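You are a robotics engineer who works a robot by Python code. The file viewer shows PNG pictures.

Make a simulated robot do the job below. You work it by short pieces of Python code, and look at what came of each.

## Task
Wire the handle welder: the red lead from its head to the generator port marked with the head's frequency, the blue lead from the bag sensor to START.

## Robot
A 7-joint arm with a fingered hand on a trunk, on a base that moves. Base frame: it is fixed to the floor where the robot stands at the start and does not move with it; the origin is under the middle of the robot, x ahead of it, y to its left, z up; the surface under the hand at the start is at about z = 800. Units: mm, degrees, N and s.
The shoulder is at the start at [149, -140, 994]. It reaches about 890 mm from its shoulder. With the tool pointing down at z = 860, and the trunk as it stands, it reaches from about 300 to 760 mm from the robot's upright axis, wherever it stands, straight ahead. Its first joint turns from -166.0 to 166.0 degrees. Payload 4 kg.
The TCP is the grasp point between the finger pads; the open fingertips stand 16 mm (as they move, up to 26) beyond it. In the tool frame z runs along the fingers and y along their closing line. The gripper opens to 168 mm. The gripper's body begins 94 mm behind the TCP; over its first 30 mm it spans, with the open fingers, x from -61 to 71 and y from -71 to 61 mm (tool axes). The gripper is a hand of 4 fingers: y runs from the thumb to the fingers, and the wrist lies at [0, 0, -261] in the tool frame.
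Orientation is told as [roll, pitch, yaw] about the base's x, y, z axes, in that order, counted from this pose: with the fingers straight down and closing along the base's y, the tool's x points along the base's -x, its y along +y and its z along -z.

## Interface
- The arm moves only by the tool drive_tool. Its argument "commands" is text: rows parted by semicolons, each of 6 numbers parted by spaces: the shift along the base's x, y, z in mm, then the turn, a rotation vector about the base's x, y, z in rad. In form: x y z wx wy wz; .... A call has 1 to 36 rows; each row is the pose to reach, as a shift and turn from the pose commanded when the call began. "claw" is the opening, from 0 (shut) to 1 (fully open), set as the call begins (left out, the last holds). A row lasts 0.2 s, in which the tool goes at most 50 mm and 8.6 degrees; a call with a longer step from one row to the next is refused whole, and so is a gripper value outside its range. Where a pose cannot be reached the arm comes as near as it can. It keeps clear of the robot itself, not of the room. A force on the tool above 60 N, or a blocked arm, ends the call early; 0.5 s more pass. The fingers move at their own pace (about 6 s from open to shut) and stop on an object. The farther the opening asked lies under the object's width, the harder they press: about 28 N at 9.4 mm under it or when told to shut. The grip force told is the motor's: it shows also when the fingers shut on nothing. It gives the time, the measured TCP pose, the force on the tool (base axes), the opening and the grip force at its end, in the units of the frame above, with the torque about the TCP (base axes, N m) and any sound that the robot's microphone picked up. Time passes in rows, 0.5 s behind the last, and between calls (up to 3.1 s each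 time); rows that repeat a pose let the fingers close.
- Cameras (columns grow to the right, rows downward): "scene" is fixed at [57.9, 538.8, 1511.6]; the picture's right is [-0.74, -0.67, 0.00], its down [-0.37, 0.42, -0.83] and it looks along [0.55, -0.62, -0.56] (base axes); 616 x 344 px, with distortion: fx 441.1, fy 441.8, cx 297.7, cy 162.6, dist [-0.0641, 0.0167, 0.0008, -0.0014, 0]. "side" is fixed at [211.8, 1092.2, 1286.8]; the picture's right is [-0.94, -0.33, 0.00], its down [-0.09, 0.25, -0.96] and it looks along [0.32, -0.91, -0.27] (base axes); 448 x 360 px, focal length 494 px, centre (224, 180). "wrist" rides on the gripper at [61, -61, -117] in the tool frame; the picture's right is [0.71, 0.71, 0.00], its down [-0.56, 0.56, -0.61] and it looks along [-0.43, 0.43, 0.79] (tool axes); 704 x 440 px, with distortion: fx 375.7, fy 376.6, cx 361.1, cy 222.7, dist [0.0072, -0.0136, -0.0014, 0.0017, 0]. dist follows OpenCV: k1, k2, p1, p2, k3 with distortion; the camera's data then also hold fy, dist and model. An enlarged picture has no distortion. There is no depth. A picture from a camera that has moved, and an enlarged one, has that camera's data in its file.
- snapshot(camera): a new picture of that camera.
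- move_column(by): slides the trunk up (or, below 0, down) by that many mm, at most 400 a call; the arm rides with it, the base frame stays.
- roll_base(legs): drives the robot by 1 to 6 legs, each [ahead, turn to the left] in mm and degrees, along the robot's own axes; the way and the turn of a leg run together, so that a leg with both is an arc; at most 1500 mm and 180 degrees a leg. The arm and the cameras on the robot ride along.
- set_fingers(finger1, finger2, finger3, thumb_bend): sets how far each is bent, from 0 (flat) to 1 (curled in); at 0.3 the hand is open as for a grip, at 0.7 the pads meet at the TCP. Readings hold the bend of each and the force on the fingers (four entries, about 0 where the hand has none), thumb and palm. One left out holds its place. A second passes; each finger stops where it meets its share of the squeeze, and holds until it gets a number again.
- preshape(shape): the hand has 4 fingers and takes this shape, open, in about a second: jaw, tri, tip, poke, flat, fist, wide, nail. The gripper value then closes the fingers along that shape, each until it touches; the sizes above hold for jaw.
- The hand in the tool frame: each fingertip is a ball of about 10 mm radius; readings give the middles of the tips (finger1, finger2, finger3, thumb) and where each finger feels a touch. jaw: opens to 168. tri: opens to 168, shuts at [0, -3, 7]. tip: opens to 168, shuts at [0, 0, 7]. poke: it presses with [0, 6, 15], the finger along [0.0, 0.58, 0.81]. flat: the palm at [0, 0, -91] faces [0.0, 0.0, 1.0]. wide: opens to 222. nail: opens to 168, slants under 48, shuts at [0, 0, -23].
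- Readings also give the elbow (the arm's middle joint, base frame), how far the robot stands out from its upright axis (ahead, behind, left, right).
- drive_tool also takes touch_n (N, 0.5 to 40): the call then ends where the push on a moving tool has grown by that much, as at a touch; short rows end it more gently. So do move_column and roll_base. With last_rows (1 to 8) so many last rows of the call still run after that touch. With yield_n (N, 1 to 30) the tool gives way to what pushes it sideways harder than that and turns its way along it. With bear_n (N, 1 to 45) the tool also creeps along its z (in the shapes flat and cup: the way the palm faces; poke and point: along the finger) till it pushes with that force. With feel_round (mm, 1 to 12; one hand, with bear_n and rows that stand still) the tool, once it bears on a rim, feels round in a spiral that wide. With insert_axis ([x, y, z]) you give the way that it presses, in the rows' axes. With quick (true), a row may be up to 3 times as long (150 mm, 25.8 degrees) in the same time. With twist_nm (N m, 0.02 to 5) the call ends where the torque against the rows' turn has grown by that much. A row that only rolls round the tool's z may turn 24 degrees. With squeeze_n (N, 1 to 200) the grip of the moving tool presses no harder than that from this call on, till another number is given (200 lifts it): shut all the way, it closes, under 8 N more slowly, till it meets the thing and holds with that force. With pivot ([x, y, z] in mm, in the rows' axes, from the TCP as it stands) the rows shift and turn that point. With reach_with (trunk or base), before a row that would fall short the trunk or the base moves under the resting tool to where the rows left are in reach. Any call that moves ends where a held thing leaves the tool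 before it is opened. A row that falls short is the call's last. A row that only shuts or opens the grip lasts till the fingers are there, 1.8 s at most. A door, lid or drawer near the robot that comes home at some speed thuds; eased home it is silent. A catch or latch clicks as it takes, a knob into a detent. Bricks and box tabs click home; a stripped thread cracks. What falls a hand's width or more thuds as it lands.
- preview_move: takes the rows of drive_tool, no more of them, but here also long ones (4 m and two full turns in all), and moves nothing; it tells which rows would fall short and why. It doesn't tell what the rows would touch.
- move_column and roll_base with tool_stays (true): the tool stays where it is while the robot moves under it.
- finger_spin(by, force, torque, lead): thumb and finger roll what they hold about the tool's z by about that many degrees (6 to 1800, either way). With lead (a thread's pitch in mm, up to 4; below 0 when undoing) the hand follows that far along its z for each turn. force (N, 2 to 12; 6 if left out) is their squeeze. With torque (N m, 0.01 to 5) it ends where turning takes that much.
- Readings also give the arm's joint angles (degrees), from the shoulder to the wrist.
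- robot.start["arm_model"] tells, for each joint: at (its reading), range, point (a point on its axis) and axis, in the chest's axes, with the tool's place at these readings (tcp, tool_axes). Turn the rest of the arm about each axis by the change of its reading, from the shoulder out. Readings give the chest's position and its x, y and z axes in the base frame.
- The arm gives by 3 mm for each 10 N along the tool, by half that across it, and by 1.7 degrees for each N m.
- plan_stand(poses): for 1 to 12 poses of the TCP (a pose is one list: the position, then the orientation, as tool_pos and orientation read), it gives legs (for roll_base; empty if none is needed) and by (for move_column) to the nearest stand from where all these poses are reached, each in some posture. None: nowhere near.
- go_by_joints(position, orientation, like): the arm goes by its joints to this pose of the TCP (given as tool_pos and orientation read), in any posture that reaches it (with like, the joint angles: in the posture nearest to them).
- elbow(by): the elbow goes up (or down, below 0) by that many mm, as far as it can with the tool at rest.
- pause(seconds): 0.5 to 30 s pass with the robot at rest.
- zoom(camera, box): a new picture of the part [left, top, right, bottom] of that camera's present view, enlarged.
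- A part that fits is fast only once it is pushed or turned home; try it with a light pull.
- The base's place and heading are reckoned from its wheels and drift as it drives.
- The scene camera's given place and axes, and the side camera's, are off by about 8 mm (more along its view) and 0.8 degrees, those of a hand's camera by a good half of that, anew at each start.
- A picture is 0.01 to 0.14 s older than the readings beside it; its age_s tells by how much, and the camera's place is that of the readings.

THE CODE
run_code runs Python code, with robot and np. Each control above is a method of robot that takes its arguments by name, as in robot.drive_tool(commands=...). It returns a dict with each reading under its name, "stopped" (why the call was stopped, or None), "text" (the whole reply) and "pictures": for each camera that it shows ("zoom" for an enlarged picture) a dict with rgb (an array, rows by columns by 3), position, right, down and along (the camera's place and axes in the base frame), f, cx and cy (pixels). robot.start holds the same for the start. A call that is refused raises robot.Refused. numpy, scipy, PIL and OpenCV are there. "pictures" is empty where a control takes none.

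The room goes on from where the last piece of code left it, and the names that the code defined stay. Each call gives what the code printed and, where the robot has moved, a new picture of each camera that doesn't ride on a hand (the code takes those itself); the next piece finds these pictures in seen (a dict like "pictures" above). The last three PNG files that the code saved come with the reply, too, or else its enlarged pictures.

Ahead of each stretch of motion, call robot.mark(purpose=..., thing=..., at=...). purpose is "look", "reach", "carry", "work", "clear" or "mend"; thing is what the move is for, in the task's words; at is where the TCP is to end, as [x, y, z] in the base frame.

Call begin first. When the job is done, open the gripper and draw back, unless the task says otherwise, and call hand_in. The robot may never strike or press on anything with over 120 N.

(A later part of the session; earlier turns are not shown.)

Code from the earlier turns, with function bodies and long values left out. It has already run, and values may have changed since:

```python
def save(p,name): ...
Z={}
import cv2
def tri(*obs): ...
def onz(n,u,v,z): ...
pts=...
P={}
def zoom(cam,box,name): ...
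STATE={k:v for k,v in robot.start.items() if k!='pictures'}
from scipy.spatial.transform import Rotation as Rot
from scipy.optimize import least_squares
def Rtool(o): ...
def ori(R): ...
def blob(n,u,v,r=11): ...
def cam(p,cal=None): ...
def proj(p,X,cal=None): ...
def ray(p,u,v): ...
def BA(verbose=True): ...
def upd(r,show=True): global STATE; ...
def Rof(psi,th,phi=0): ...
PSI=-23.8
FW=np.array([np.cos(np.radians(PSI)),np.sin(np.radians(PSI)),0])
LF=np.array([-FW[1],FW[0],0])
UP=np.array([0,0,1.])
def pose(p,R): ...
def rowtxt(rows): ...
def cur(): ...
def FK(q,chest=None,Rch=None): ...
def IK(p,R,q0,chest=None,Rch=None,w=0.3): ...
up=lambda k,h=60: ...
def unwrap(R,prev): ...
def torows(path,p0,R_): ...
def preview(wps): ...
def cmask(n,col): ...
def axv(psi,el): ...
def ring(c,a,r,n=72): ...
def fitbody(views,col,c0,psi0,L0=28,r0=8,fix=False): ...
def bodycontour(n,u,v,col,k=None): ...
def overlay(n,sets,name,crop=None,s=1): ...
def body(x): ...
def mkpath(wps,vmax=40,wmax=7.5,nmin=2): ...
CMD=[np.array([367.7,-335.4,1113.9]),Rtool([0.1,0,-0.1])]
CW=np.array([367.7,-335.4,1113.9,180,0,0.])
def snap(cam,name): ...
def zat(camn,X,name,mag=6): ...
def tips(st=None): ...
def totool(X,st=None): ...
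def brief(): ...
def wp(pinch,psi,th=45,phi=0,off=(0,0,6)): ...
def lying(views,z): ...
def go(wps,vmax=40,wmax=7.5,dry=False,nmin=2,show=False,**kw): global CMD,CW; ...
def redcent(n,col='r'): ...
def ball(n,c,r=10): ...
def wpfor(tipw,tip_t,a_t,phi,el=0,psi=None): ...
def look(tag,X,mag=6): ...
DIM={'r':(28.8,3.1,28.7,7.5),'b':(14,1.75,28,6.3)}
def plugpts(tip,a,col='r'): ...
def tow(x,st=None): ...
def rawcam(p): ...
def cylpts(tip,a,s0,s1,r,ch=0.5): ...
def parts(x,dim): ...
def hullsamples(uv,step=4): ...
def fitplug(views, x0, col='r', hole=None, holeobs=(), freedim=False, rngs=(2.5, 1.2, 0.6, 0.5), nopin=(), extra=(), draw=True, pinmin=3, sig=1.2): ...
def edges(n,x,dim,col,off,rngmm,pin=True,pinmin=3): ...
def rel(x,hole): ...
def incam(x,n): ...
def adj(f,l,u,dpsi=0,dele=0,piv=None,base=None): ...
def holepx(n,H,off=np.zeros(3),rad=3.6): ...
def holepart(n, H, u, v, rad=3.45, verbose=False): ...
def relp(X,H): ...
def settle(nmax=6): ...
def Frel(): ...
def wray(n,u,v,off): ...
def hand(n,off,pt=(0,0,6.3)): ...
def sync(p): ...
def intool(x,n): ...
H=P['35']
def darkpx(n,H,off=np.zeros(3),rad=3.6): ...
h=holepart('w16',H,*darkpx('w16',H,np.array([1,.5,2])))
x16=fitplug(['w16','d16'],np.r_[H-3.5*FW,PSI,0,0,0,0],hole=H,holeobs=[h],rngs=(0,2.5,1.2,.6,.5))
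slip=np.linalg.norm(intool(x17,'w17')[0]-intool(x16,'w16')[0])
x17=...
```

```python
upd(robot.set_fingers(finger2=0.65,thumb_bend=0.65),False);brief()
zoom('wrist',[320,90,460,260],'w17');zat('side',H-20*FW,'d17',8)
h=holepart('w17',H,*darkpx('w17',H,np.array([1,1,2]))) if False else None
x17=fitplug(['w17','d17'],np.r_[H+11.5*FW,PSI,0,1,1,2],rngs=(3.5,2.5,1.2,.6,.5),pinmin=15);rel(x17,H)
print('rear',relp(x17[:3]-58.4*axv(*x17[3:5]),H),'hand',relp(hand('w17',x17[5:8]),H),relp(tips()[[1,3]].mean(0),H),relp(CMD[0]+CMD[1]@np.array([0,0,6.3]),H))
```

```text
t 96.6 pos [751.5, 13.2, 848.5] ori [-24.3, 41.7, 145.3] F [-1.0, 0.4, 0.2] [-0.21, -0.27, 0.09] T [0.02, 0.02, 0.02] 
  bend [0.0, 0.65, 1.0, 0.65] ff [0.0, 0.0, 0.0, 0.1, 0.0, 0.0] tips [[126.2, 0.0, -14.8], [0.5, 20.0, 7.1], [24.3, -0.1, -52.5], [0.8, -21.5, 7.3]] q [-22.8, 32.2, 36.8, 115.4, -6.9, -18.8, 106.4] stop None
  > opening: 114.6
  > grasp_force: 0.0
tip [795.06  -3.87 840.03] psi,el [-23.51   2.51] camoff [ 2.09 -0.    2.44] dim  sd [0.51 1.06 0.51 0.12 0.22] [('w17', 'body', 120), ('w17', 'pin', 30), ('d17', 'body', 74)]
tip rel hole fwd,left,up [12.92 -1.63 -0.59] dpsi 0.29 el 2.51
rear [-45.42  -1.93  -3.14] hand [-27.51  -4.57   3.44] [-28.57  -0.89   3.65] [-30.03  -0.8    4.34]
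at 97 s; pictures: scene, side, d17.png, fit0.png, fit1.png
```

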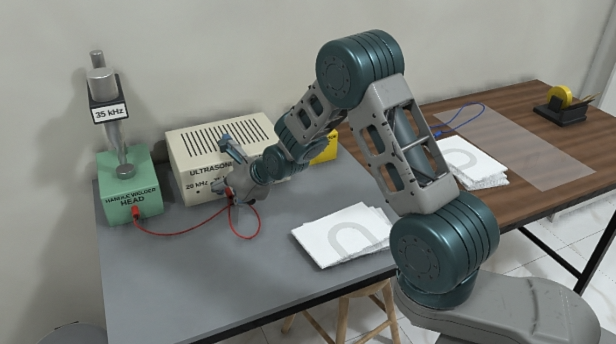

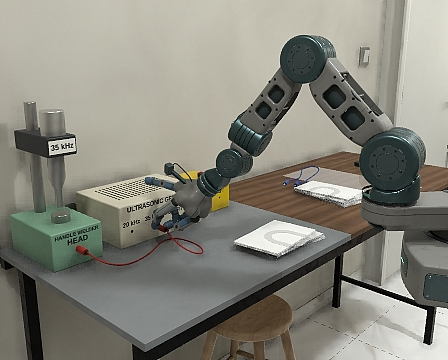

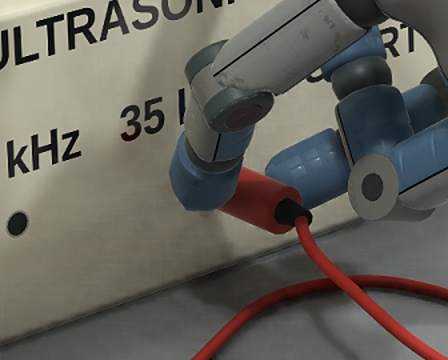

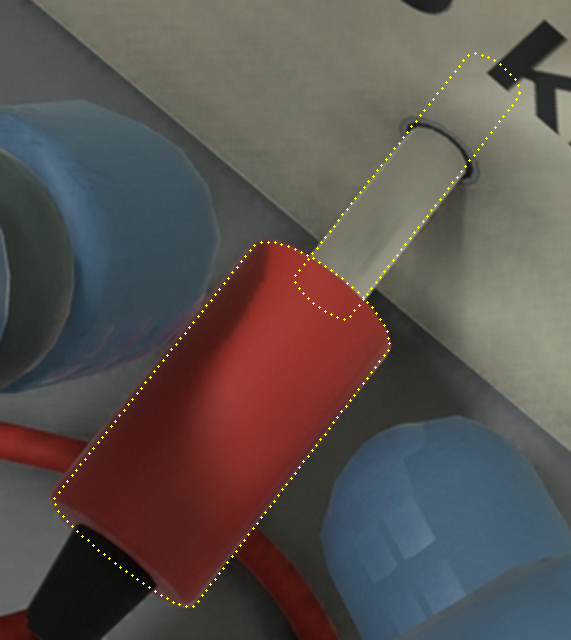

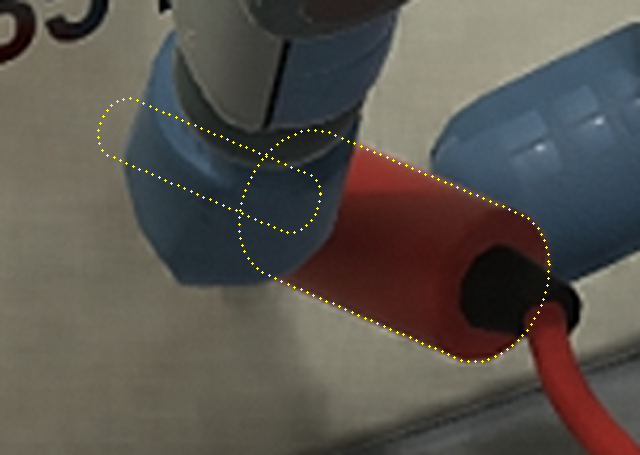

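```python
piv=CMD[0]+CMD[1]@np.array([0,0,6.3])
go([adj(-27.2,1.0,-6.0,-5.5,0,piv)],vmax=8)
upd(robot.set_fingers(finger2=0.695,thumb_bend=0.69),False);settle(3);brief()
zat('side',H-30*FW,'d18',8);zoom('wrist',[300,80,470,280],'w18');zat('scene',H-40*FW,'s18',6)
print(relp(tips()[[1,3]],H))
```

```text
t 98.2 pos [727.0, 27.4, 842.2] ori [-24.7, 41.6, 139.4] F [-0.1, 0.1, 0.4] None T [0.01, -0.03, -0.01] 
  bend [0.0, 0.65, 1.0, 0.65] ff [0.1, 0.0, 0.0, 0.1, 0.0, 0.0] tips [[126.2, 0.0, -14.8], [0.5, 20.0, 7.1], [24.3, -0.1, -52.5], [-0.3, -20.0, 7.3]] q [-28.8, 34.6, 35.7, 119.9, 0.1, -22.7, 115.3] stop None
  > opening: 114.6
  > grasp_force: 0.0
   99.4 [0.0, 0.69, 1.0, 0.69] [0.1, 1.6, 0.0, 0.0, 0.3, 0.0] [[0.2, 10.8, 6.9], [0.1, -12.2, 6.7]] [-0.16, 0.3, 0.23]
   99.9 [0.0, 0.69, 1.0, 0.69] [0.0, 1.6, 0.1, 0.1, 0.5, 0.0] [[0.1, 12.4, 6.6], [0.1, -12.2, 6.7]] [-0.39, 0.16, 0.03]
   100.4 [0.0, 0.69, 1.0, 0.69] [0.1, 2.0, 0.1, 0.0, 0.6, 0.1] [[0.0, 12.1, 7.2], [0.1, -12.2, 6.7]] [0.46, 0.68, 0.39]
t 101.0 pos [726.5, 27.7, 842.6] ori [-24.7, 41.6, 139.5] F [-1.2, 1.0, 0.6] [-1.75, 0.57, 0.83] T [0.03, -0.01, -0.02] 
  bend [0.0, 0.69, 1.0, 0.7] ff [0.1, 2.6, 0.1, 0.0, 0.6, 0.0] tips [[126.2, 0.0, -14.8], [-0.3, 10.8, 8.1], [24.3, -0.1, -52.5], [-0.2, -11.7, 8.3]] q [-28.8, 34.6, 35.6, 120.0, 0.1, -22.6, 115.3] stop None
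  > opening: 114.1
  > grasp_force: 1.9
  > touch: [-, [1.1, 3.2, 9.0], -, [0.9, -4.2, 8.8]]
[[-57.06  -8.77  -7.09]
 [-56.95  12.62  -0.13]]
at 101 s; pictures: scene, side, d18.png, w18.png, s18.png
```

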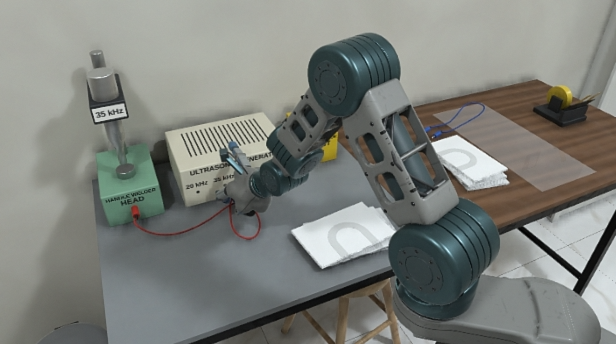

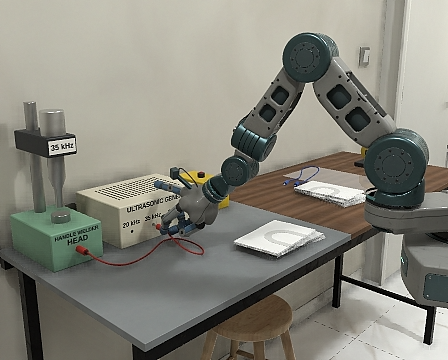

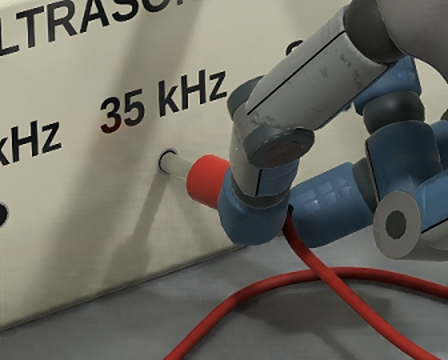

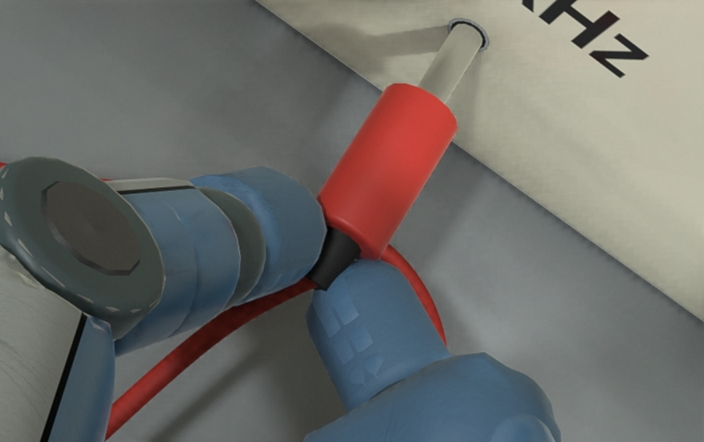

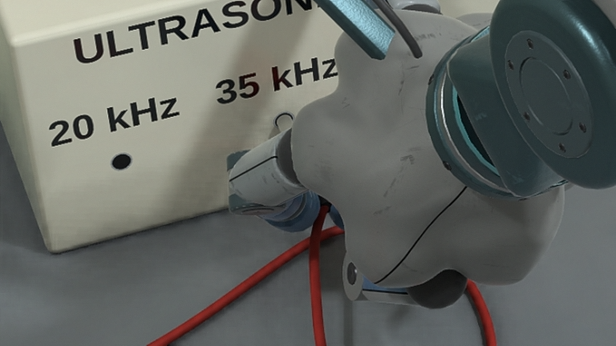

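```python
go([adj(5,-0.3,1.3),adj(29,-0.8,2.2)],vmax=1.9,touch_n=21);Frel()
zat('side',H-30*FW,'d18',8);zoom('wrist',[300,80,470,280],'w18')
```

```text
STOPPED stopped in row 7: the held thing left the tool; the commanded pose is now the measured one
t 103.2 pos [734.8, 23.6, 844.2] ori [-24.5, 41.5, 139.6] F [-3.0, 0.8, 0.0] None T [0.03, 0.03, 0.02] 
  bend [0.0, 0.69, 1.0, 0.7] ff [0.0, 4.1, 0.0, 0.0, 4.7, 0.1] tips [[126.2, 0.0, -14.8], [-0.8, 10.9, 6.8], [24.3, -0.1, -52.5], [-0.6, -11.9, 9.1]] q [-28.2, 34.1, 36.2, 118.1, -0.1, -21.3, 115.1] stop stopped in row 7: the held thing left the tool; the commanded pose is now the measured one
  > opening: 114.1
  > grasp_force: 4.7
  > touch: [-, [1.5, 5.4, 10.3], -, [3.6, -7.2, 11.6]]
  > stopped in row 7: the held thing left the tool; the commanded pose is now the measured one
F fwd,left,up [-3.07 -0.48  0.  ]
at 103 s; pictures: scene, side, d18.png, w18.png
```

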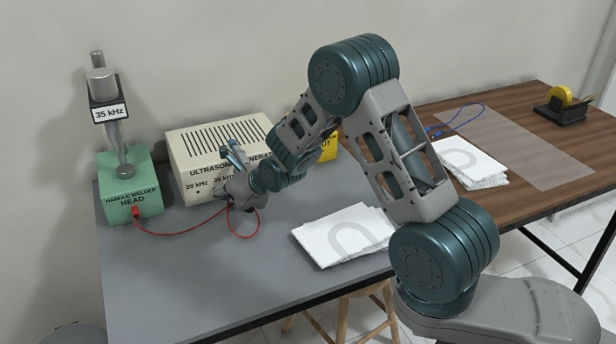

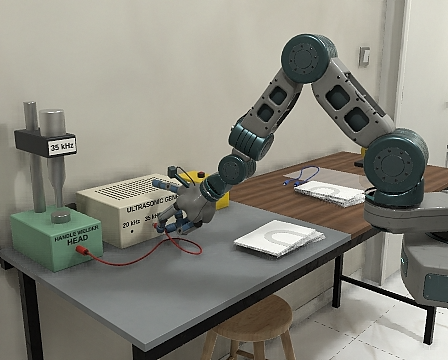

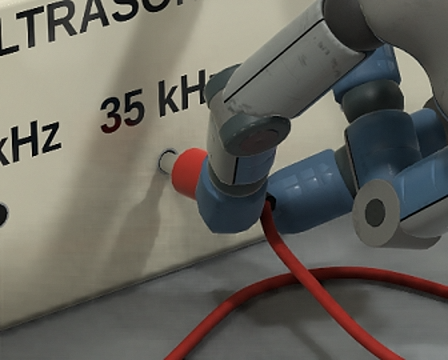

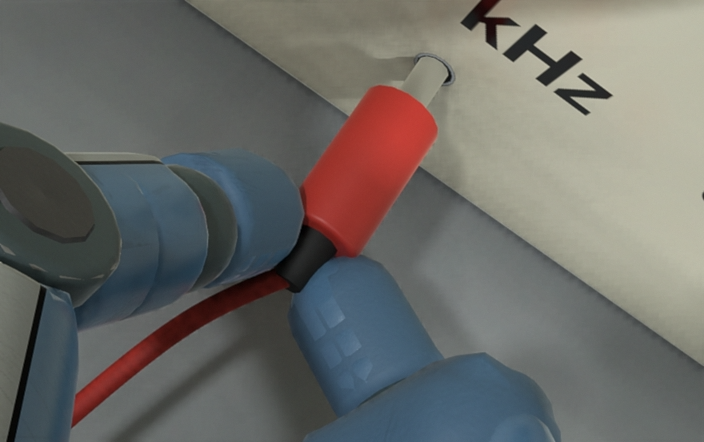

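```python
go([adj(20,-0.8,0.3)],vmax=1.9,touch_n=19);Frel()
zat('side',H-30*FW,'d18',8);zoom('wrist',[300,80,470,280],'w18')
```

```text
STOPPED stopped in row 3: the held thing left the tool; the commanded pose is now the measured one
t 105.2 pos [736.3, 22.7, 843.9] ori [-24.4, 41.3, 139.7] F [-2.9, 4.7, 1.9] None T [-0.01, 0.0, 0.06] 
  bend [0.0, 0.68, 1.0, 0.7] ff [0.0, 5.8, 0.1, 0.0, 9.2, 0.0] tips [[126.2, 0.0, -14.8], [0.9, 12.8, 7.8], [24.3, -0.1, -52.5], [-0.3, -10.8, 8.9]] q [-27.9, 34.0, 36.5, 117.5, -0.2, -20.8, 115.0] stop stopped in row 3: the held thing left the tool; the commanded pose is now the measured one
  > opening: 114.1
  > grasp_force: 7.2
  > touch: [-, [3.6, 6.1, 10.3], -, [4.8, -6.8, 12.3]]
  > stopped in row 3: the held thing left the tool; the commanded pose is now the measured one
F fwd,left,up [-4.55  3.13  1.9 ]
at 105 s; pictures: scene, side, d18.png, w18.png
```

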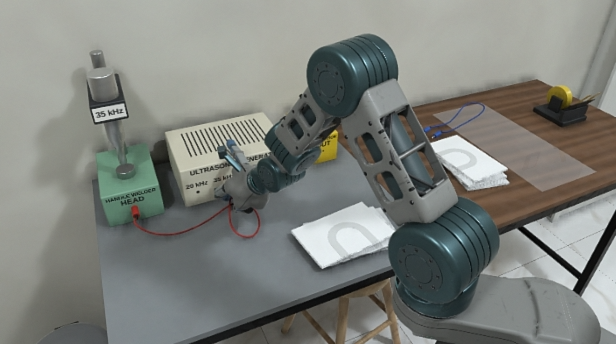

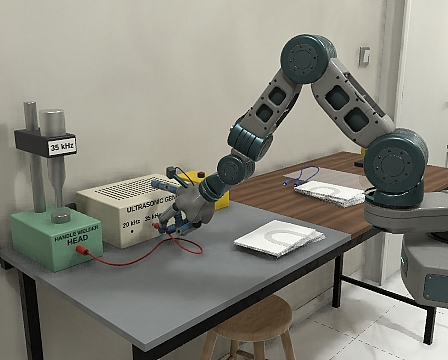

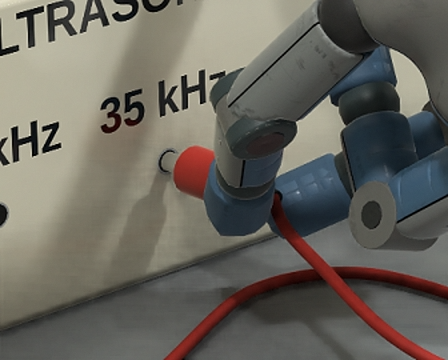

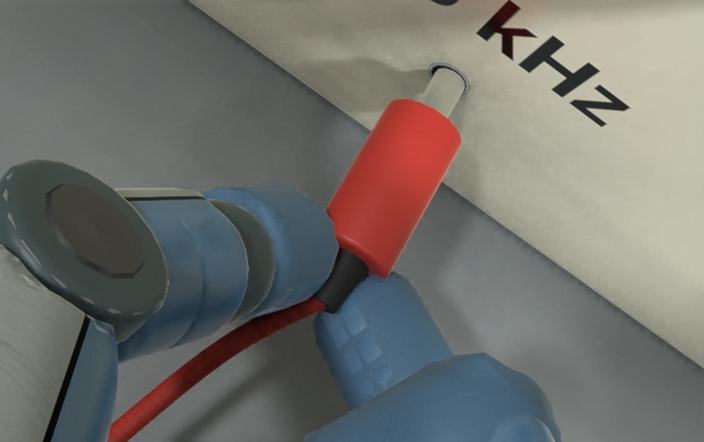

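```python
settle(6);brief();Frel()
zat('side',H-30*FW,'d18',8);zoom('wrist',[300,80,470,280],'w18')
```

```text
105.2 [0.0, 0.68, 1.0, 0.7] [0.0, 5.8, 0.1, 0.0, 9.2, 0.0] [[0.9, 12.8, 7.8], [-0.3, -10.8, 8.9]] None
   106.0 [0.0, 0.69, 1.0, 0.71] [0.0, 4.0, 0.0, 0.1, 7.8, 0.1] [[0.1, 12.0, 6.7], [-0.4, -10.6, 6.1]] [-2.3, 5.79, -0.08]
   106.5 [0.0, 0.69, 1.0, 0.71] [0.1, 4.0, 0.1, 0.0, 7.6, 0.0] [[0.1, 12.0, 6.7], [-0.4, -10.6, 6.1]] [-2.28, 5.91, 0.14]
t 106.5 pos [737.0, 23.3, 842.4] ori [-24.4, 41.3, 139.8] F [-2.4, 6.3, -0.1] [-2.28, 5.91, 0.14] T [0.05, 0.0, 0.05] 
  bend [0.0, 0.69, 1.0, 0.71] ff [0.1, 4.0, 0.1, 0.0, 7.6, 0.0] tips [[126.2, 0.0, -14.8], [0.1, 12.0, 6.7], [24.3, -0.1, -52.5], [-0.4, -10.6, 6.1]] q [-27.8, 33.9, 36.6, 117.5, -0.4, -20.9, 114.8] stop None
  > opening: 113.4
  > grasp_force: 5.9
  > touch: [-, [4.8, 6.9, 9.1], -, [4.0, -5.4, 8.6]]
F fwd,left,up [-4.47  4.49  0.14]
at 106 s; pictures: scene, side, d18.png, w18.png
```

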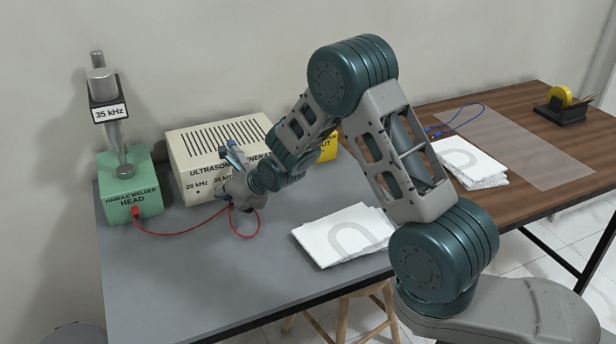

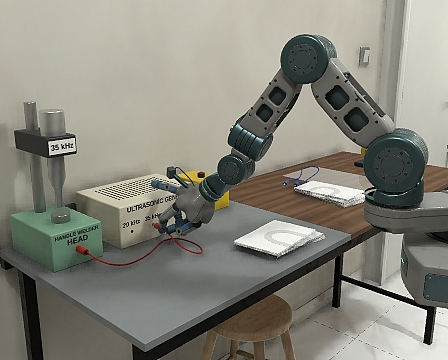

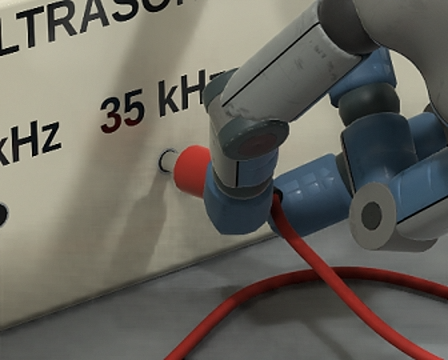

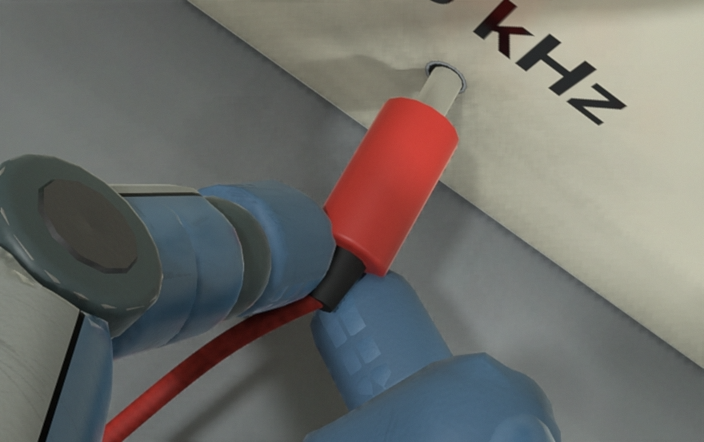

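```python
go([adj(3,2.2,0.2),adj(19,2.2,0.4)],vmax=1.9,touch_n=18);Frel()
zat('side',H-30*FW,'d18',8);zoom('wrist',[300,80,470,280],'w18')
```

```text
t 109.5 pos [749.0, 17.5, 842.4] ori [-23.9, 41.2, 139.8] F [-15.1, 6.7, -0.1] None T [0.04, 0.09, -0.06] 
  bend [0.0, 0.68, 1.0, 0.69] ff [0.0, 12.7, 0.0, 0.0, 6.5, 0.0] tips [[126.2, 0.0, -14.8], [0.2, 11.5, 8.1], [24.3, -0.1, -52.5], [-0.4, -10.6, 6.1]] q [-27.0, 33.1, 38.2, 114.0, 0.2, -18.7, 115.1] stop None
  > opening: 113.4
  > grasp_force: 9.8
  > touch: [-, [4.8, 7.3, 10.0], -, [3.4, -5.5, 9.1]]
  > heard: snap
F fwd,left,up [-16.52   0.04  -0.1 ]
at 110 s; pictures: scene, side, d18.png, w18.png
```

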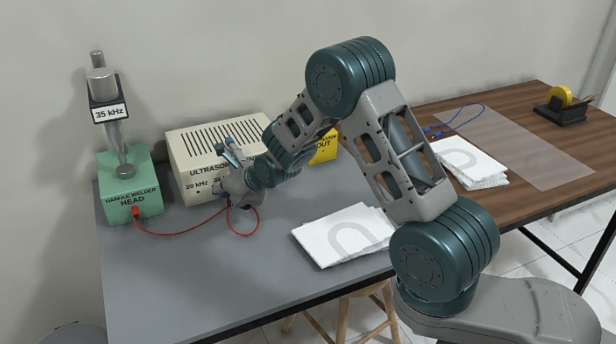

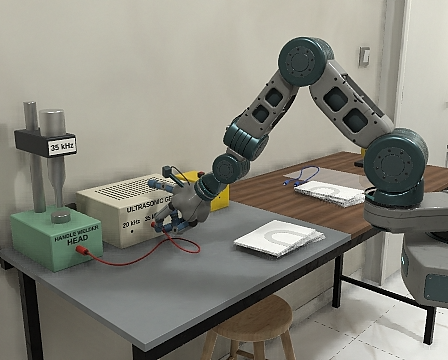

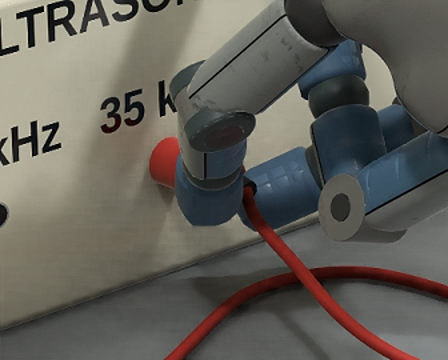

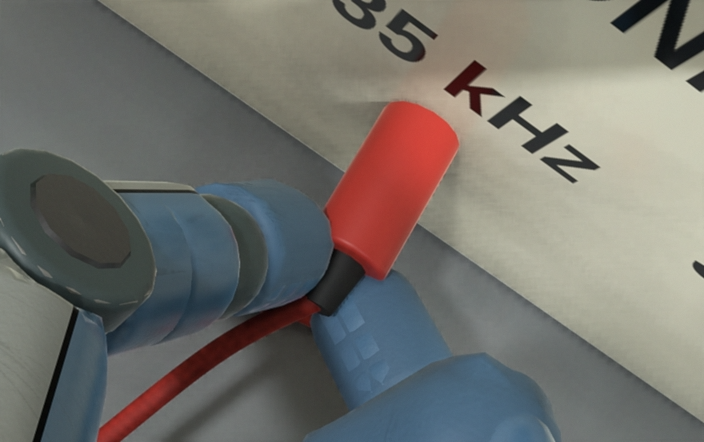

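```python
go([adj(-10,0,0)],vmax=2.5);Frel()
robot.mark(purpose='clear',thing='red lead, second plug',at=[float(v) for v in CW[:3]-30*FW+45*UP])
upd(robot.set_fingers(finger2=0.64,thumb_bend=0.64),False);brief()
zoom('wrist',[300,80,470,280],'w19')
zat('scene',[555,-635,808],'s19',7);zat('side',[555,-635,808],'d19',9)
```

```text
STOPPED stopped in row 6: the held thing left the tool; the commanded pose is now the measured one
t 111.3 pos [748.1, 18.3, 843.9] ori [-24.2, 41.8, 139.3] F [-0.1, 1.3, 0.5] None T [0.0, -0.03, 0.0] 
  bend [0.0, 0.69, 1.0, 0.69] ff [0.0, 0.7, 0.0, 0.0, 1.2, 0.1] tips [[126.2, 0.0, -14.8], [0.5, 12.0, 6.0], [24.3, -0.1, -52.5], [0.0, -11.3, 7.6]] q [-27.6, 33.5, 37.8, 115.3, 0.5, -20.3, 115.3] stop stopped in row 6: the held thing left the tool; the commanded pose is now the measured one
  > opening: 113.9
  > grasp_force: 0.5
  > touch: [-, [2.8, 4.3, 7.0], -, [4.2, -5.8, 9.5]]
  > stopped in row 6: the held thing left the tool; the commanded pose is now the measured one
F fwd,left,up [-0.62  1.15  0.5 ]
t 112.2 pos [747.9, 18.2, 843.6] ori [-24.2, 41.8, 139.3] F [-0.2, 0.2, -0.8] [0.3, 0.21, 0.06] T [0.0, -0.04, 0.0] 
  bend [0.0, 0.64, 1.0, 0.64] ff [0.1, 0.0, 0.0, 0.0, 0.1, 0.0] tips [[126.2, 0.0, -14.8], [0.1, 22.4, 7.0], [24.3, -0.1, -52.5], [0.0, -22.1, 7.1]] q [-27.6, 33.5, 37.8, 115.2, 0.5, -20.2, 115.3] stop None
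  > opening: 115.2
  > grasp_force: 0.1
at 112 s; pictures: scene, side, w19.png, s19.png, d19.png
```

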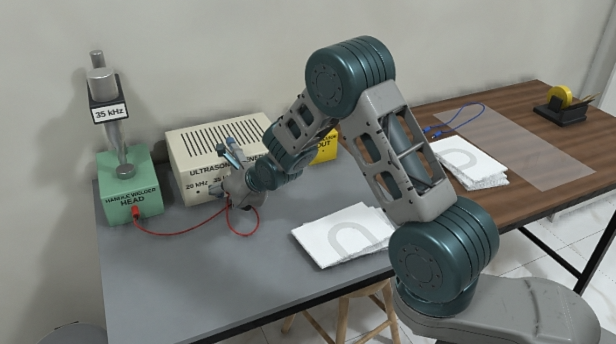

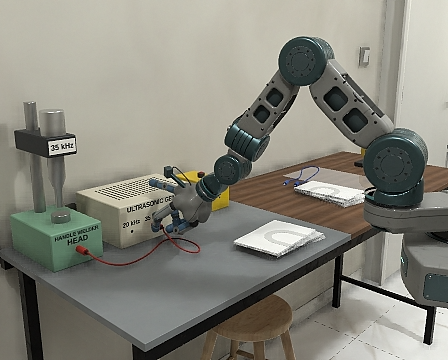

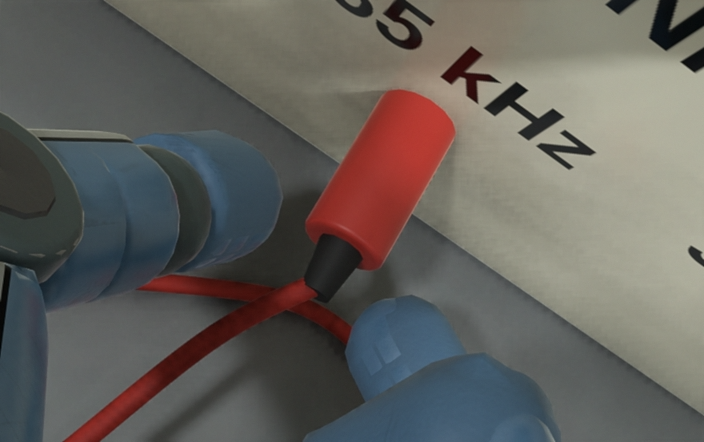

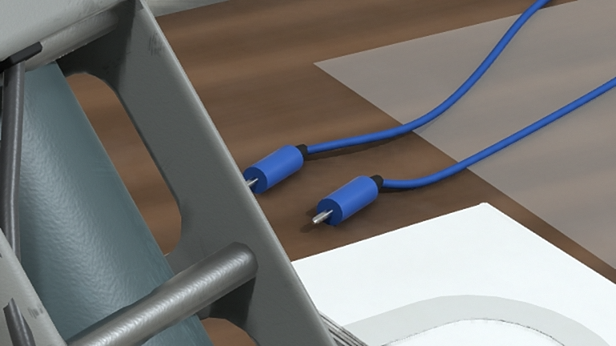

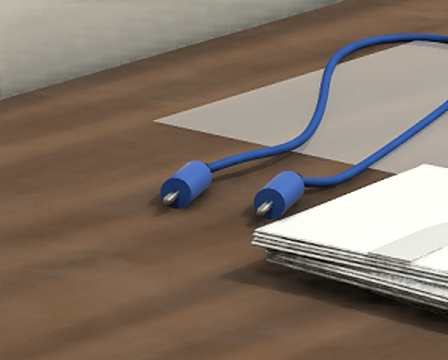

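```python
zoom('side',[250,170,448,360],'u1');zoom('scene',[380,150,616,344],'u2');zoom('side',[140,240,448,360],'u3')
print(STATE['text'])
```

```text
t: 112.2
tool_pos: [747.9, 18.2, 843.6]
orientation: [-24.2, 41.8, 139.3]
wrist_force: [-0.2, 0.2, -0.8]
mean force: [0.3, 0.21, 0.06]
ft_torque: [0.0, -0.04, 0.0]
opening: 115.2
grasp_force: 0.1
shape: fingers
bend: [0.0, 0.64, 1.0, 0.64]
finger forces: [0.1, 0.0, 0.0, 0.0, 0.1, 0.0]
fingertips: [[126.2, 0.0, -14.8], [0.1, 22.4, 7.0], [24.3, -0.1, -52.5], [0.0, -22.1, 7.1]]
joint angles: [-27.6, 33.5, 37.8, 115.2, 0.5, -20.2, 115.3]
elbow: [393.8, 58.1, 1258.9]
trunk travel left (down, up): [-558.0, 32.0]
robot x, y, heading: [4.4, 1.5, -0.0]
stands out: [820.0, 255.0, 267.0, 267.0]
chest position: [0.4, 0.9, 1074.1]
chest axes: [[1.0, 0.0, -0.0001], [0.0, 1.0, -0.0001], [0.0001, 0.0001, 1.0]]
at 112 s; pictures: u1.png, u2.png, u3.png
```

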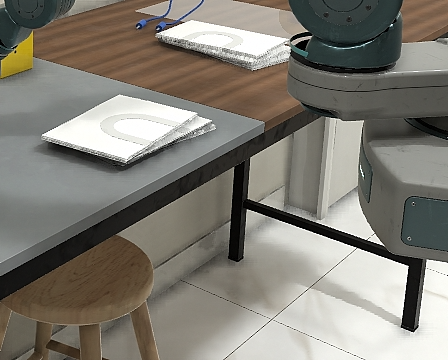

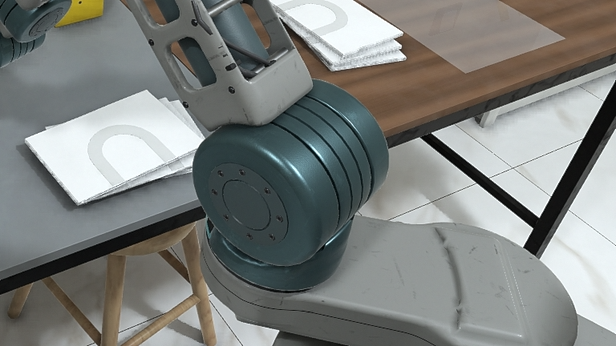

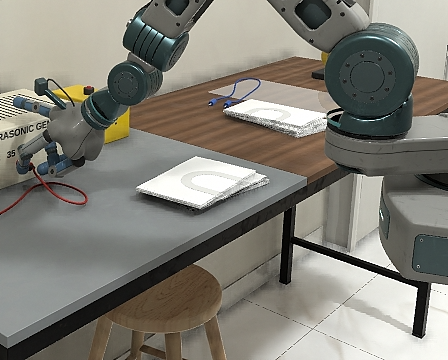

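```python
def tl(X): X=np.array(X);return np.array([X@FW,X@LF,X[2]]).round()
for nm,a in {'back leg':('u1',236,260,0),'front leg':('u1',409,330,0),'edge':('u1',264,122,800.8),'edge2':('u2',600,60,800.5),'stool top':('u1',75,275,480),'stool foot':('u2',18,313,0)}.items():
    X=onz(*a);print(nm,X.round(),tl(X))
print('stool',tri(('u2',160,238),('u3',215,285)))
def ony(n,u,v,y):
    o,d=ray(n,u,v);return o+d*(y-o[1])/d[1]
for nm,a in {'trunk front':('u1',358,175,0),'trunk front top':('u1',364,122,0),'trunk bottom':('u1',390,250,80),'link1 under':('u1',340,117,110),'link1 front':('u1',288,80,80)}.items(): print(nm,ony(*a).round())
print('base rim',onz('s0',435,340,250),onz('s0',470,297,250))
DIM['b']=(14,1.75,28,6.3)
xb1=fitplug(['e','g','d19'],np.r_[P['b1tip'],86,0],'b',freedim=True,extra=[('e',93,238,.3),('g',104,207,0),('d19',165,202,0)],draw=False)
xb2=fitplug(['e','s19','d19'],np.r_[P['b2tip'],86,0],'b',freedim=True,extra=[('e',161,267,.3),('s19',313,221,0.3),('d19',258,212,0)])
for nm,o in {'stackA':[('e',113,313),('g',160,222)],'stackB':[('e',315,251),('g',267,184)]}.items(): print(nm,tri(*o))
pl=[(155,203),(245,183),(300,143),(350,85),(410,50),(470,57),(492,80),(465,120),(370,177),(285,222),(222,234)]
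C=np.array([onz('e',u,v,802) for u,v in pl]);print(C.round(),np.linalg.norm(np.diff(C,axis=0),axis=1).sum())
```

```text
back leg [  416. -1254.     0.] [ 886. -979.    0.]
front leg [  -10. -1059.     0.] [ 419. -973.    0.]
edge [ 302. -201.  801.] [357. -62. 801.]
edge2 [  50. -733.  800.] [ 342. -651.  800.]
stool top [ 585. -244.  480.] [634.  13. 480.]
stool foot [ 794. -216.    0.] [814. 123.   0.]
stool (array([ 457.21, -188.76,  554.76]), array([3.91, 3.91]))
trunk front [178.   0. 825.]
trunk front top [178.   0. 891.]
trunk bottom [141.  80. 777.]
link1 under [206. 110. 934.]
link1 front [262.  80. 958.]
base rim [ 295.81 -380.95  250.  ] [ 284.58 -616.55  250.  ]
tip [ 573.77 -604.35  807.14] psi,el [85.66 -0.24] camoff [ 0. -0.  0.] dim [12.9   1.75 30.07  6.39] sd [0.21 0.99 0.29 0.43 0.51] [('e', 'body', 69), ('g', 'body', 41), ('d19', 'body', 67)]
tip [ 535.19 -601.63  807.27] psi,el [85.73  0.06] camoff [ 0. -0.  0.] dim [12.74  1.75 30.16  6.41] sd [0.25 0.88 0.32 0.5  0.53] [('e', 'body', 71), ('s19', 'body', 79), ('d19', 'body', 66)]
stackA (array([ 522.56, -526.25,  822.38]), array([0.69, 0.69]))
stackB (array([ 477.71, -644.93,  820.75]), array([0.27, 0.27]))
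[[ 572. -668.  802.]
 [ 547. -718.  802.]
 [ 546. -778.  802.]
 [ 555. -860.  802.]
 [ 549. -923.  802.]
 [ 520. -938.  802.]
 [ 500. -918.  802.]
 [ 491. -862.  802.]
 [ 502. -768.  802.]
 [ 514. -694.  802.]
 [ 532. -662.  802.]] 585.8406136396949
at 112 s; pictures: fit0.png, fit1.png, fit2.png
```

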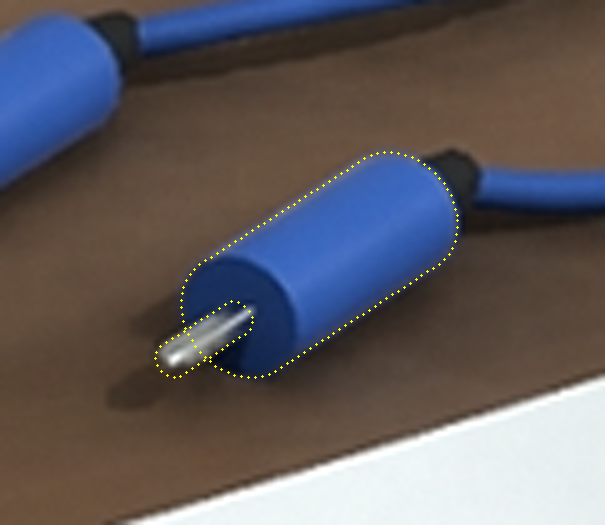

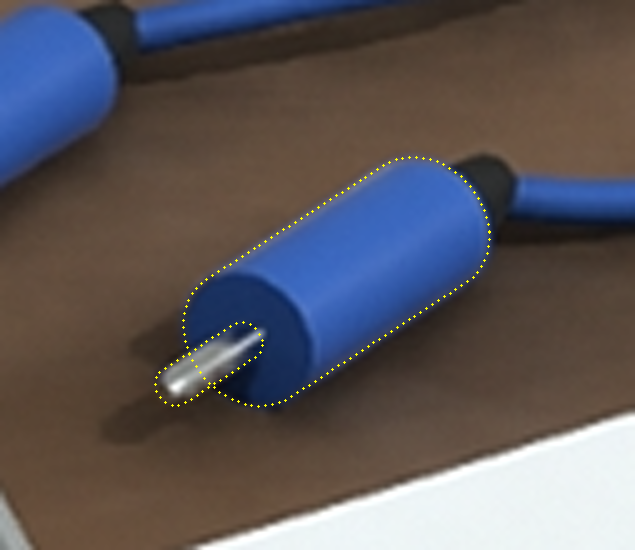

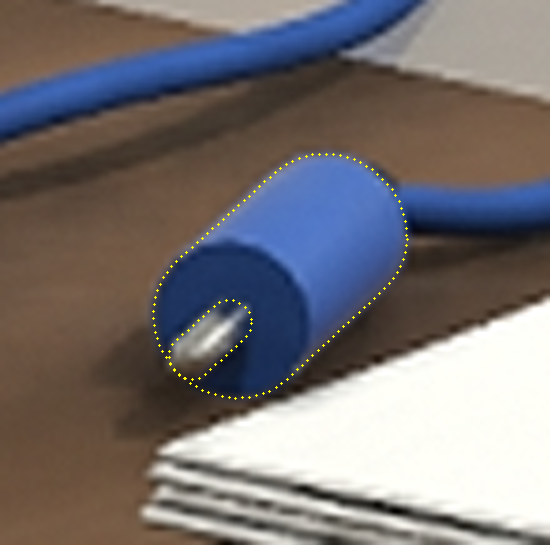

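```python
DIM['b']=(12.8,1.72,30,6.35)
def stand(f,l,head,dz=0):
    Rch=Rot.from_euler('z',head,degrees=True).as_matrix();j1=f*FW+l*LF
    return j1-Rch@np.array([60.,0,0])+np.array([0,0,1074.2+dz]),Rch
def feas(w,ch,Rch,seeds):
    best=None
    for s in seeds:
        q,e=IK(w[:3],Rof(*w[3:]),np.array(s,float),ch,Rch,w=0.05)
        if best is None or e<best[1]: best=(q,e)
        if e<0.3: break
    return best
for ps in [101,103,105,108]: print(ps,feas(wp([678.4,232.6,816],ps,45),np.array([0,0,1074.2]),np.eye(3),[[0,5,80,40,-70,45,45]]))
cb1=xb1[:3]-30*axv(85.7,0);cb2=xb2[:3]-30*axv(85.7,0);cb1[2]=cb2[2]=811.3
import time;t0=time.time()
for l in [-100,-200,-300,-400,-500,-650]:
  for dz in [0,-60]:
    ch,Rch=stand(180,l,PSI,dz);out=[]
    for c in (cb1,cb2):
        mx=None;q=[20,0,60,60,-40,60,-10]
        for th in [0,10,15,20,25,30,35,40,45]:
            q,e=feas(wp(c,85.7,th),ch,Rch,[q,[70,-70,60,60,-40,70,0]])
            if e>0.5: break
            mx=(th,q.round().tolist())
        out.append(mx)
    for k in ('out','start'):
        q,e=feas(wp(P[k]-25*FW,PSI,40),ch,Rch,[[-30,0,60,70,30,20,110],[-70,50,60,70,30,20,110]]);out.append(round(e,1))
    print(l,dz,out)
print(time.time()-t0)
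```

```text
101 (array([  1.3 ,   1.19,  80.69,  37.26, -74.88,  44.57,  50.21]), np.float64(0.03624090385780605))
103 (array([  0.33,   2.43,  82.56,  33.26, -77.36,  45.69,  51.82]), np.float64(3.519945879924181))
105 (array([  0.18,   2.46,  82.35,  33.46, -77.39,  46.14,  50.51]), np.float64(7.195093856827587))
108 (array([ -0.06,   2.5 ,  81.98,  33.82, -77.39,  46.84,  48.5 ]), np.float64(12.656344722609866))
-100 0 [(10, [27.0, 1.0, 61.0, 56.0, -19.0, 69.0, -30.0]), (15, [31.0, 1.0, 60.0, 60.0, -28.0, 70.0, -27.0]), np.float64(0.0), np.float64(0.0)]
-100 -60 [(10, [26.0, 4.0, 58.0, 50.0, -33.0, 78.0, -18.0]), (10, [31.0, -1.0, 48.0, 68.0, -20.0, 71.0, -31.0]), np.float64(0.0), np.float64(0.0)]
-200 0 [(20, [21.0, 6.0, 66.0, 51.0, -49.0, 72.0, -1.0]), (25, [25.0, 6.0, 64.0, 58.0, -53.0, 70.0, -2.0]), np.float64(0.0), np.float64(0.0)]
-200 -60 [(15, [21.0, 3.0, 52.0, 62.0, -39.0, 72.0, -7.0]), (20, [24.0, 4.0, 50.0, 68.0, -46.0, 72.0, -5.0]), np.float64(0.0), np.float64(0.0)]
-300 0 [(25, [16.0, 4.0, 62.0, 61.0, -51.0, 65.0, 6.0]), (30, [19.0, 5.0, 59.0, 70.0, -52.0, 63.0, 1.0]), np.float64(0.0), np.float64(0.0)]
-300 -60 [(20, [15.0, 3.0, 51.0, 67.0, -47.0, 68.0, 6.0]), (30, [21.0, 4.0, 59.0, 59.0, -75.0, 68.0, 26.0]), np.float64(0.0), np.float64(0.0)]
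-400 0 [(30, [10.0, 2.0, 64.0, 62.0, -56.0, 59.0, 16.0]), (40, [16.0, 2.0, 68.0, 62.0, -69.0, 57.0, 21.0]), np.float64(0.0), np.float64(17.6)]
-400 -60 [(25, [10.0, 1.0, 52.0, 67.0, -55.0, 64.0, 19.0]), (35, [16.0, 1.0, 55.0, 70.0, -68.0, 60.0, 24.0]), np.float64(0.0), np.float64(19.4)]
-500 0 [(35, [5.0, 1.0, 69.0, 55.0, -64.0, 55.0, 29.0]), (45, [11.0, -1.0, 69.0, 63.0, -70.0, 49.0, 26.0]), np.float64(0.0), np.float64(66.1)]
-500 -60 [(30, [4.0, -0.0, 58.0, 60.0, -64.0, 59.0, 34.0]), (45, [12.0, -3.0, 64.0, 61.0, -79.0, 51.0, 38.0]), np.float64(0.0), np.float64(65.9)]
-650 0 [(30, [-10.0, 0.0, 69.0, 50.0, -55.0, 53.0, 37.0]), (45, [-0.0, -5.0, 70.0, 61.0, -65.0, 41.0, 34.0]), np.float64(43.6), np.float64(154.1)]
-650 -60 [(25, [-12.0, 1.0, 62.0, 48.0, -59.0, 61.0, 46.0]), (45, [1.0, -7.0, 63.0, 60.0, -70.0, 43.0, 43.0]), np.float64(44.1), np.float64(150.8)]
22.69876456260681
at 112 s; pictures: none, as the robot has not moved
```

```python
zoom('side',[200,285,310,360],'u4');zoom('scene',[270,265,420,344],'u5');zoom('side',[345,185,448,315],'u6')
```

```text
at 112 s; pictures: u4.png, u5.png, u6.png
```

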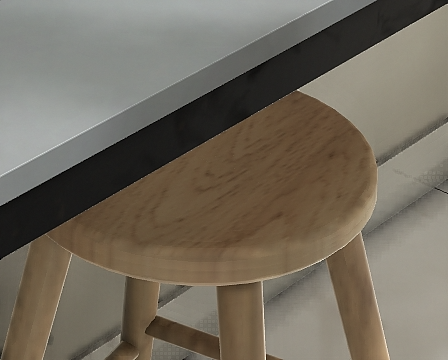

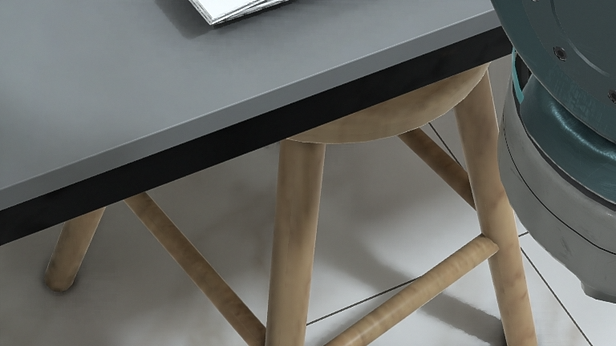

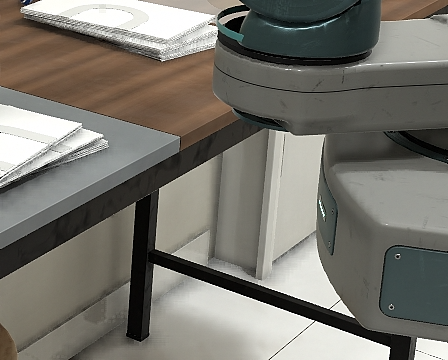

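```python
def line3(a,b,z):
    A=[];B=[]
    for n,p,q in (a,b):
        o,d1=ray(n,*p);_,d2=ray(n,*q);nn=np.cross(d1,d2);A.append(nn);B.append(nn@o)
    return np.linalg.solve(np.array(A+[[0,0,1]]),B+[z])
for nm,a,b in [('near',('u4',(240,290),(243,358)),('u5',(302,147),(286,343))),('right',('u4',(345,257),(371,358)),('u5',(474,97),(520,343))),('left',('u4',(50,248),(23,358)),('u5',(88,215),(60,280)))]:
    for z in (0,400): X=line3(a,b,z);print(nm,X.round(),tl(X))
def onx(n,u,v,x):
    o,d=ray(n,u,v);return o+d*(x-o[0])/d[0]
for uv in [(317,235),(325,140),(345,320),(370,212),(400,330),(384,250),(384,310)]:
    print(uv,[ony('u6',*uv,y).round().tolist() for y in (0,60,130)])
```

```text
near [ 510. -162.    0.] [532.  57.   0.]
near [ 553. -223.  400.] [596.  19. 400.]
right [ 425. -427.    0.] [ 561. -219.    0.]
right [ 526. -398.  400.] [ 642. -152.  400.]
left [ 788. -178.    0.] [793. 155.   0.]
left [ 726. -303.  400.] [787.  16. 400.]
(317, 235) [[176.0, 0.0, 808.0], [179.0, 60.0, 834.0], [181.0, 130.0, 865.0]]
(325, 140) [[178.0, 0.0, 889.0], [180.0, 60.0, 911.0], [183.0, 130.0, 936.0]]
(345, 320) [[148.0, 0.0, 737.0], [152.0, 60.0, 768.0], [157.0, 130.0, 803.0]]
(370, 212) [[139.0, 0.0, 833.0], [144.0, 60.0, 858.0], [149.0, 130.0, 887.0]]
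(400, 330) [[107.0, 0.0, 736.0], [113.0, 60.0, 766.0], [120.0, 130.0, 802.0]]
(384, 250) [[126.0, 0.0, 803.0], [131.0, 60.0, 829.0], [137.0, 130.0, 861.0]]
(384, 310) [[121.0, 0.0, 751.0], [126.0, 60.0, 781.0], [132.0, 130.0, 815.0]]
at 112 s; pictures: none, as the robot has not moved
```

```python
def simlegs(legs,s=(4.4,1.5,0)):
    x,y,h=s;tr=[]
    for d,t in legs:
        for i in range(40):
            hm=np.radians(h+t/80);x+=d/40*np.cos(hm);y+=d/40*np.sin(hm);h+=t/40;tr.append((x,y,h))
    return np.array(tr)
tg=(124*FW-325*LF)[:2]
s=least_squares(lambda v:simlegs([[0,-102],[v[0],0],[v[1],102+PSI]])[-1,:2]-tg,[250,130])
legs=[[0,-102.0],[round(float(s.x[0]),1),0],[round(float(s.x[1]),1),102+PSI]];tr=simlegs(legs);print(legs,tr[-1])
cor=np.array([[178,95],[150,130],[-200,130],[178,-95],[150,-130]])
print('max trunk fwd',max((np.array([x,y])+cor@Rot.from_euler('z',h,degrees=True).as_matrix()[:2,:2].T).dot(FW[:2]).max() for x,y,h in tr))
robot.mark(purpose='reach',thing='blue lead plug',at=[571,-637,817])
go([adj(-28,0,42),[650,-150,940,5,35,8],[590,-370,940,45,22,0]],vmax=38,wmax=7.5)
r=upd(robot.roll_base(legs=legs,tool_stays=True))
snap('wrist','w20');zat('scene',cur()[0]+[20,20,20],'s20',4);zat('side',cur()[0]+[20,20,20],'d20',5)
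```

```text
[[0, -102.0], [283.2, 0], [87.4, 78.2]] [ -17.68 -347.42  -23.8 ]
max trunk fwd 304.6922857032657
t 115.7 pos [587.4, -370.2, 939.2] ori [-0.2, 22.2, -135.0] F [-0.4, -0.1, -0.5] None T [0.05, -0.01, 0.01] 
  bend [0.0, 0.64, 1.0, 0.64] ff [0.0, 0.0, 0.0, 0.0, 0.0, 0.0] tips [[126.2, 0.0, -14.8], [0.1, 22.4, 7.0], [24.3, -0.1, -52.5], [-0.7, -22.0, 7.2]] q [37.7, 15.9, 47.3, 61.0, -57.9, 63.9, 45.7] stop None
  > opening: 115.2
  > grasp_force: 0.2
t: 147.2
tool_pos: [588.6, -364.4, 938.7]
orientation: [-0.2, 22.3, -134.7]
wrist_force: [-0.1, -0.2, 0.8]
ft_torque: [-0.01, 0.02, 0.0]
opening: 115.2
grasp_force: 0.0
shape: fingers
bend: [0.0, 0.64, 1.0, 0.64]
finger forces: [0.0, 0.0, 0.0, 0.0, 0.1, 0.0]
fingertips: [[126.2, 0.0, -14.8], [0.1, 22.4, 7.0], [24.3, -0.1, -52.5], [-0.7, -22.0, 7.2]]
joint angles: [16.8, -41.4, 15.3, 110.4, -19.0, 36.3, 60.2]
elbow: [272.1, -467.1, 1319.4]
trunk travel left (down, up): [-557.0, 33.0]
robot x, y, heading: [-18.3, -339.3, -22.7]
stands out: [632.0, 255.0, 332.0, 267.0]
chest position: [-15.6, -343.3, 1073.0]
chest axes: [[0.9224, -0.3863, -0.0002], [0.3863, 0.9224, -0.0001], [0.0002, 0.0, 1.0]]
at 147 s; pictures: scene, side, w20.png, s20.png, d20.png
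```

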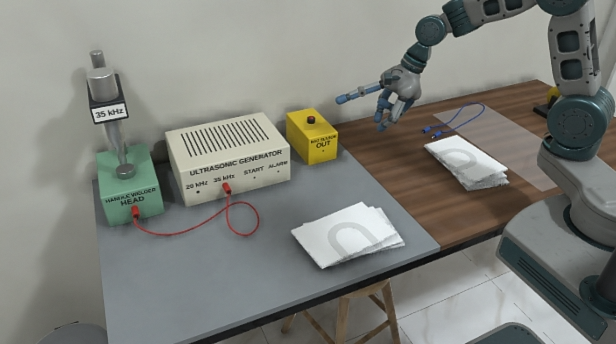

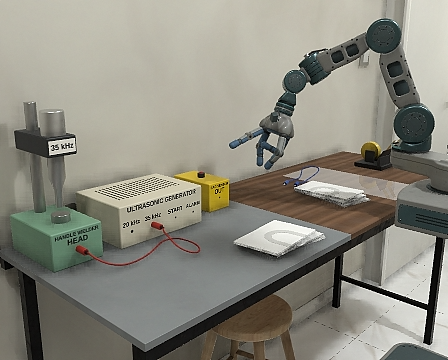

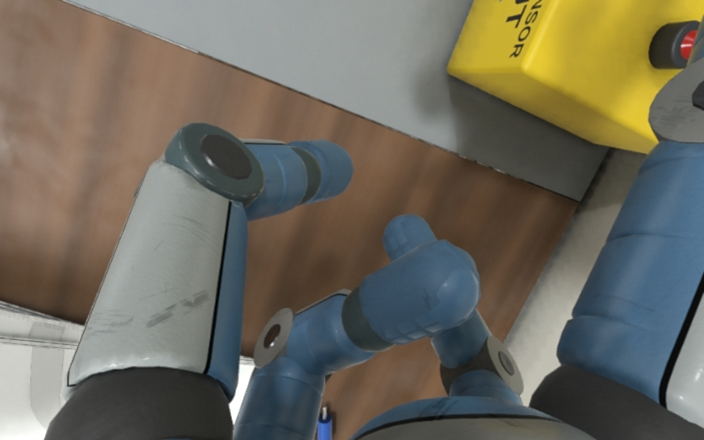

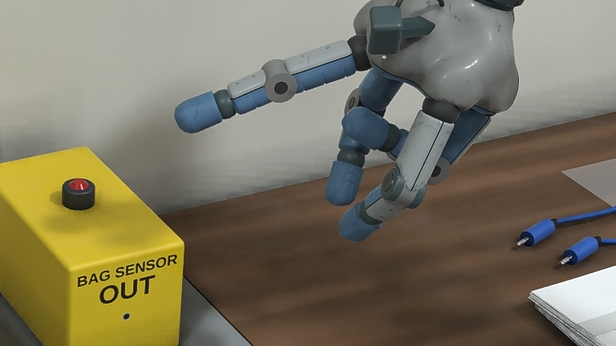

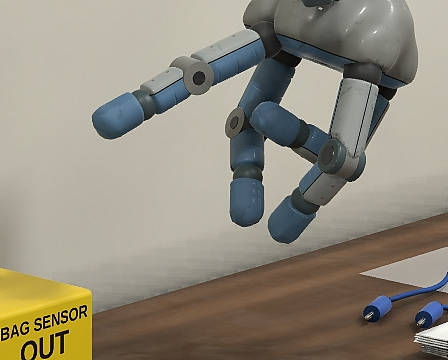

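```python
t=tips()
FO={0:[('s20',191,116),('d20',111,121)],1:[('s20',342,190),('d20',247,210)],3:[('s20',355,225),('d20',285,227)]}
for i,o in FO.items():
    X,e=tri(*o);print(i,X,t[i],X-t[i],e)
print(proj('w20',xb1[:3]),proj('w20',tri(('c',291,97),('i',274,24))[0]),proj('w20',tri(*pts['senBR'])[0]),tri(*pts['senBR']))
zoom('wrist',[270,370,385,440],'w20a');zoom('wrist',[430,0,704,170],'w20b');zat('scene',[740,-310,860],'s20b',6)
```

```text
0 [ 665.34 -291.23 1002.52] [ 666.82 -285.43 1000.28] [-1.47 -5.79  2.24] [0.14 0.14]
1 [ 606.1  -386.6   932.11] [ 606.46 -378.16  932.19] [-0.36 -8.43 -0.08] [0.13 0.13]
3 [ 573.25 -352.8   931.7 ] [ 574.39 -347.45  931.84] [-1.14 -5.35 -0.14] [0.5 0.5]
[321.15 411.92] [692.17  54.28] [445.89  79.88] (array([ 687.84, -322.87,  800.59]), array([0.11, 0.11]))
at 147 s; pictures: w20a.png, w20b.png, s20b.png
```

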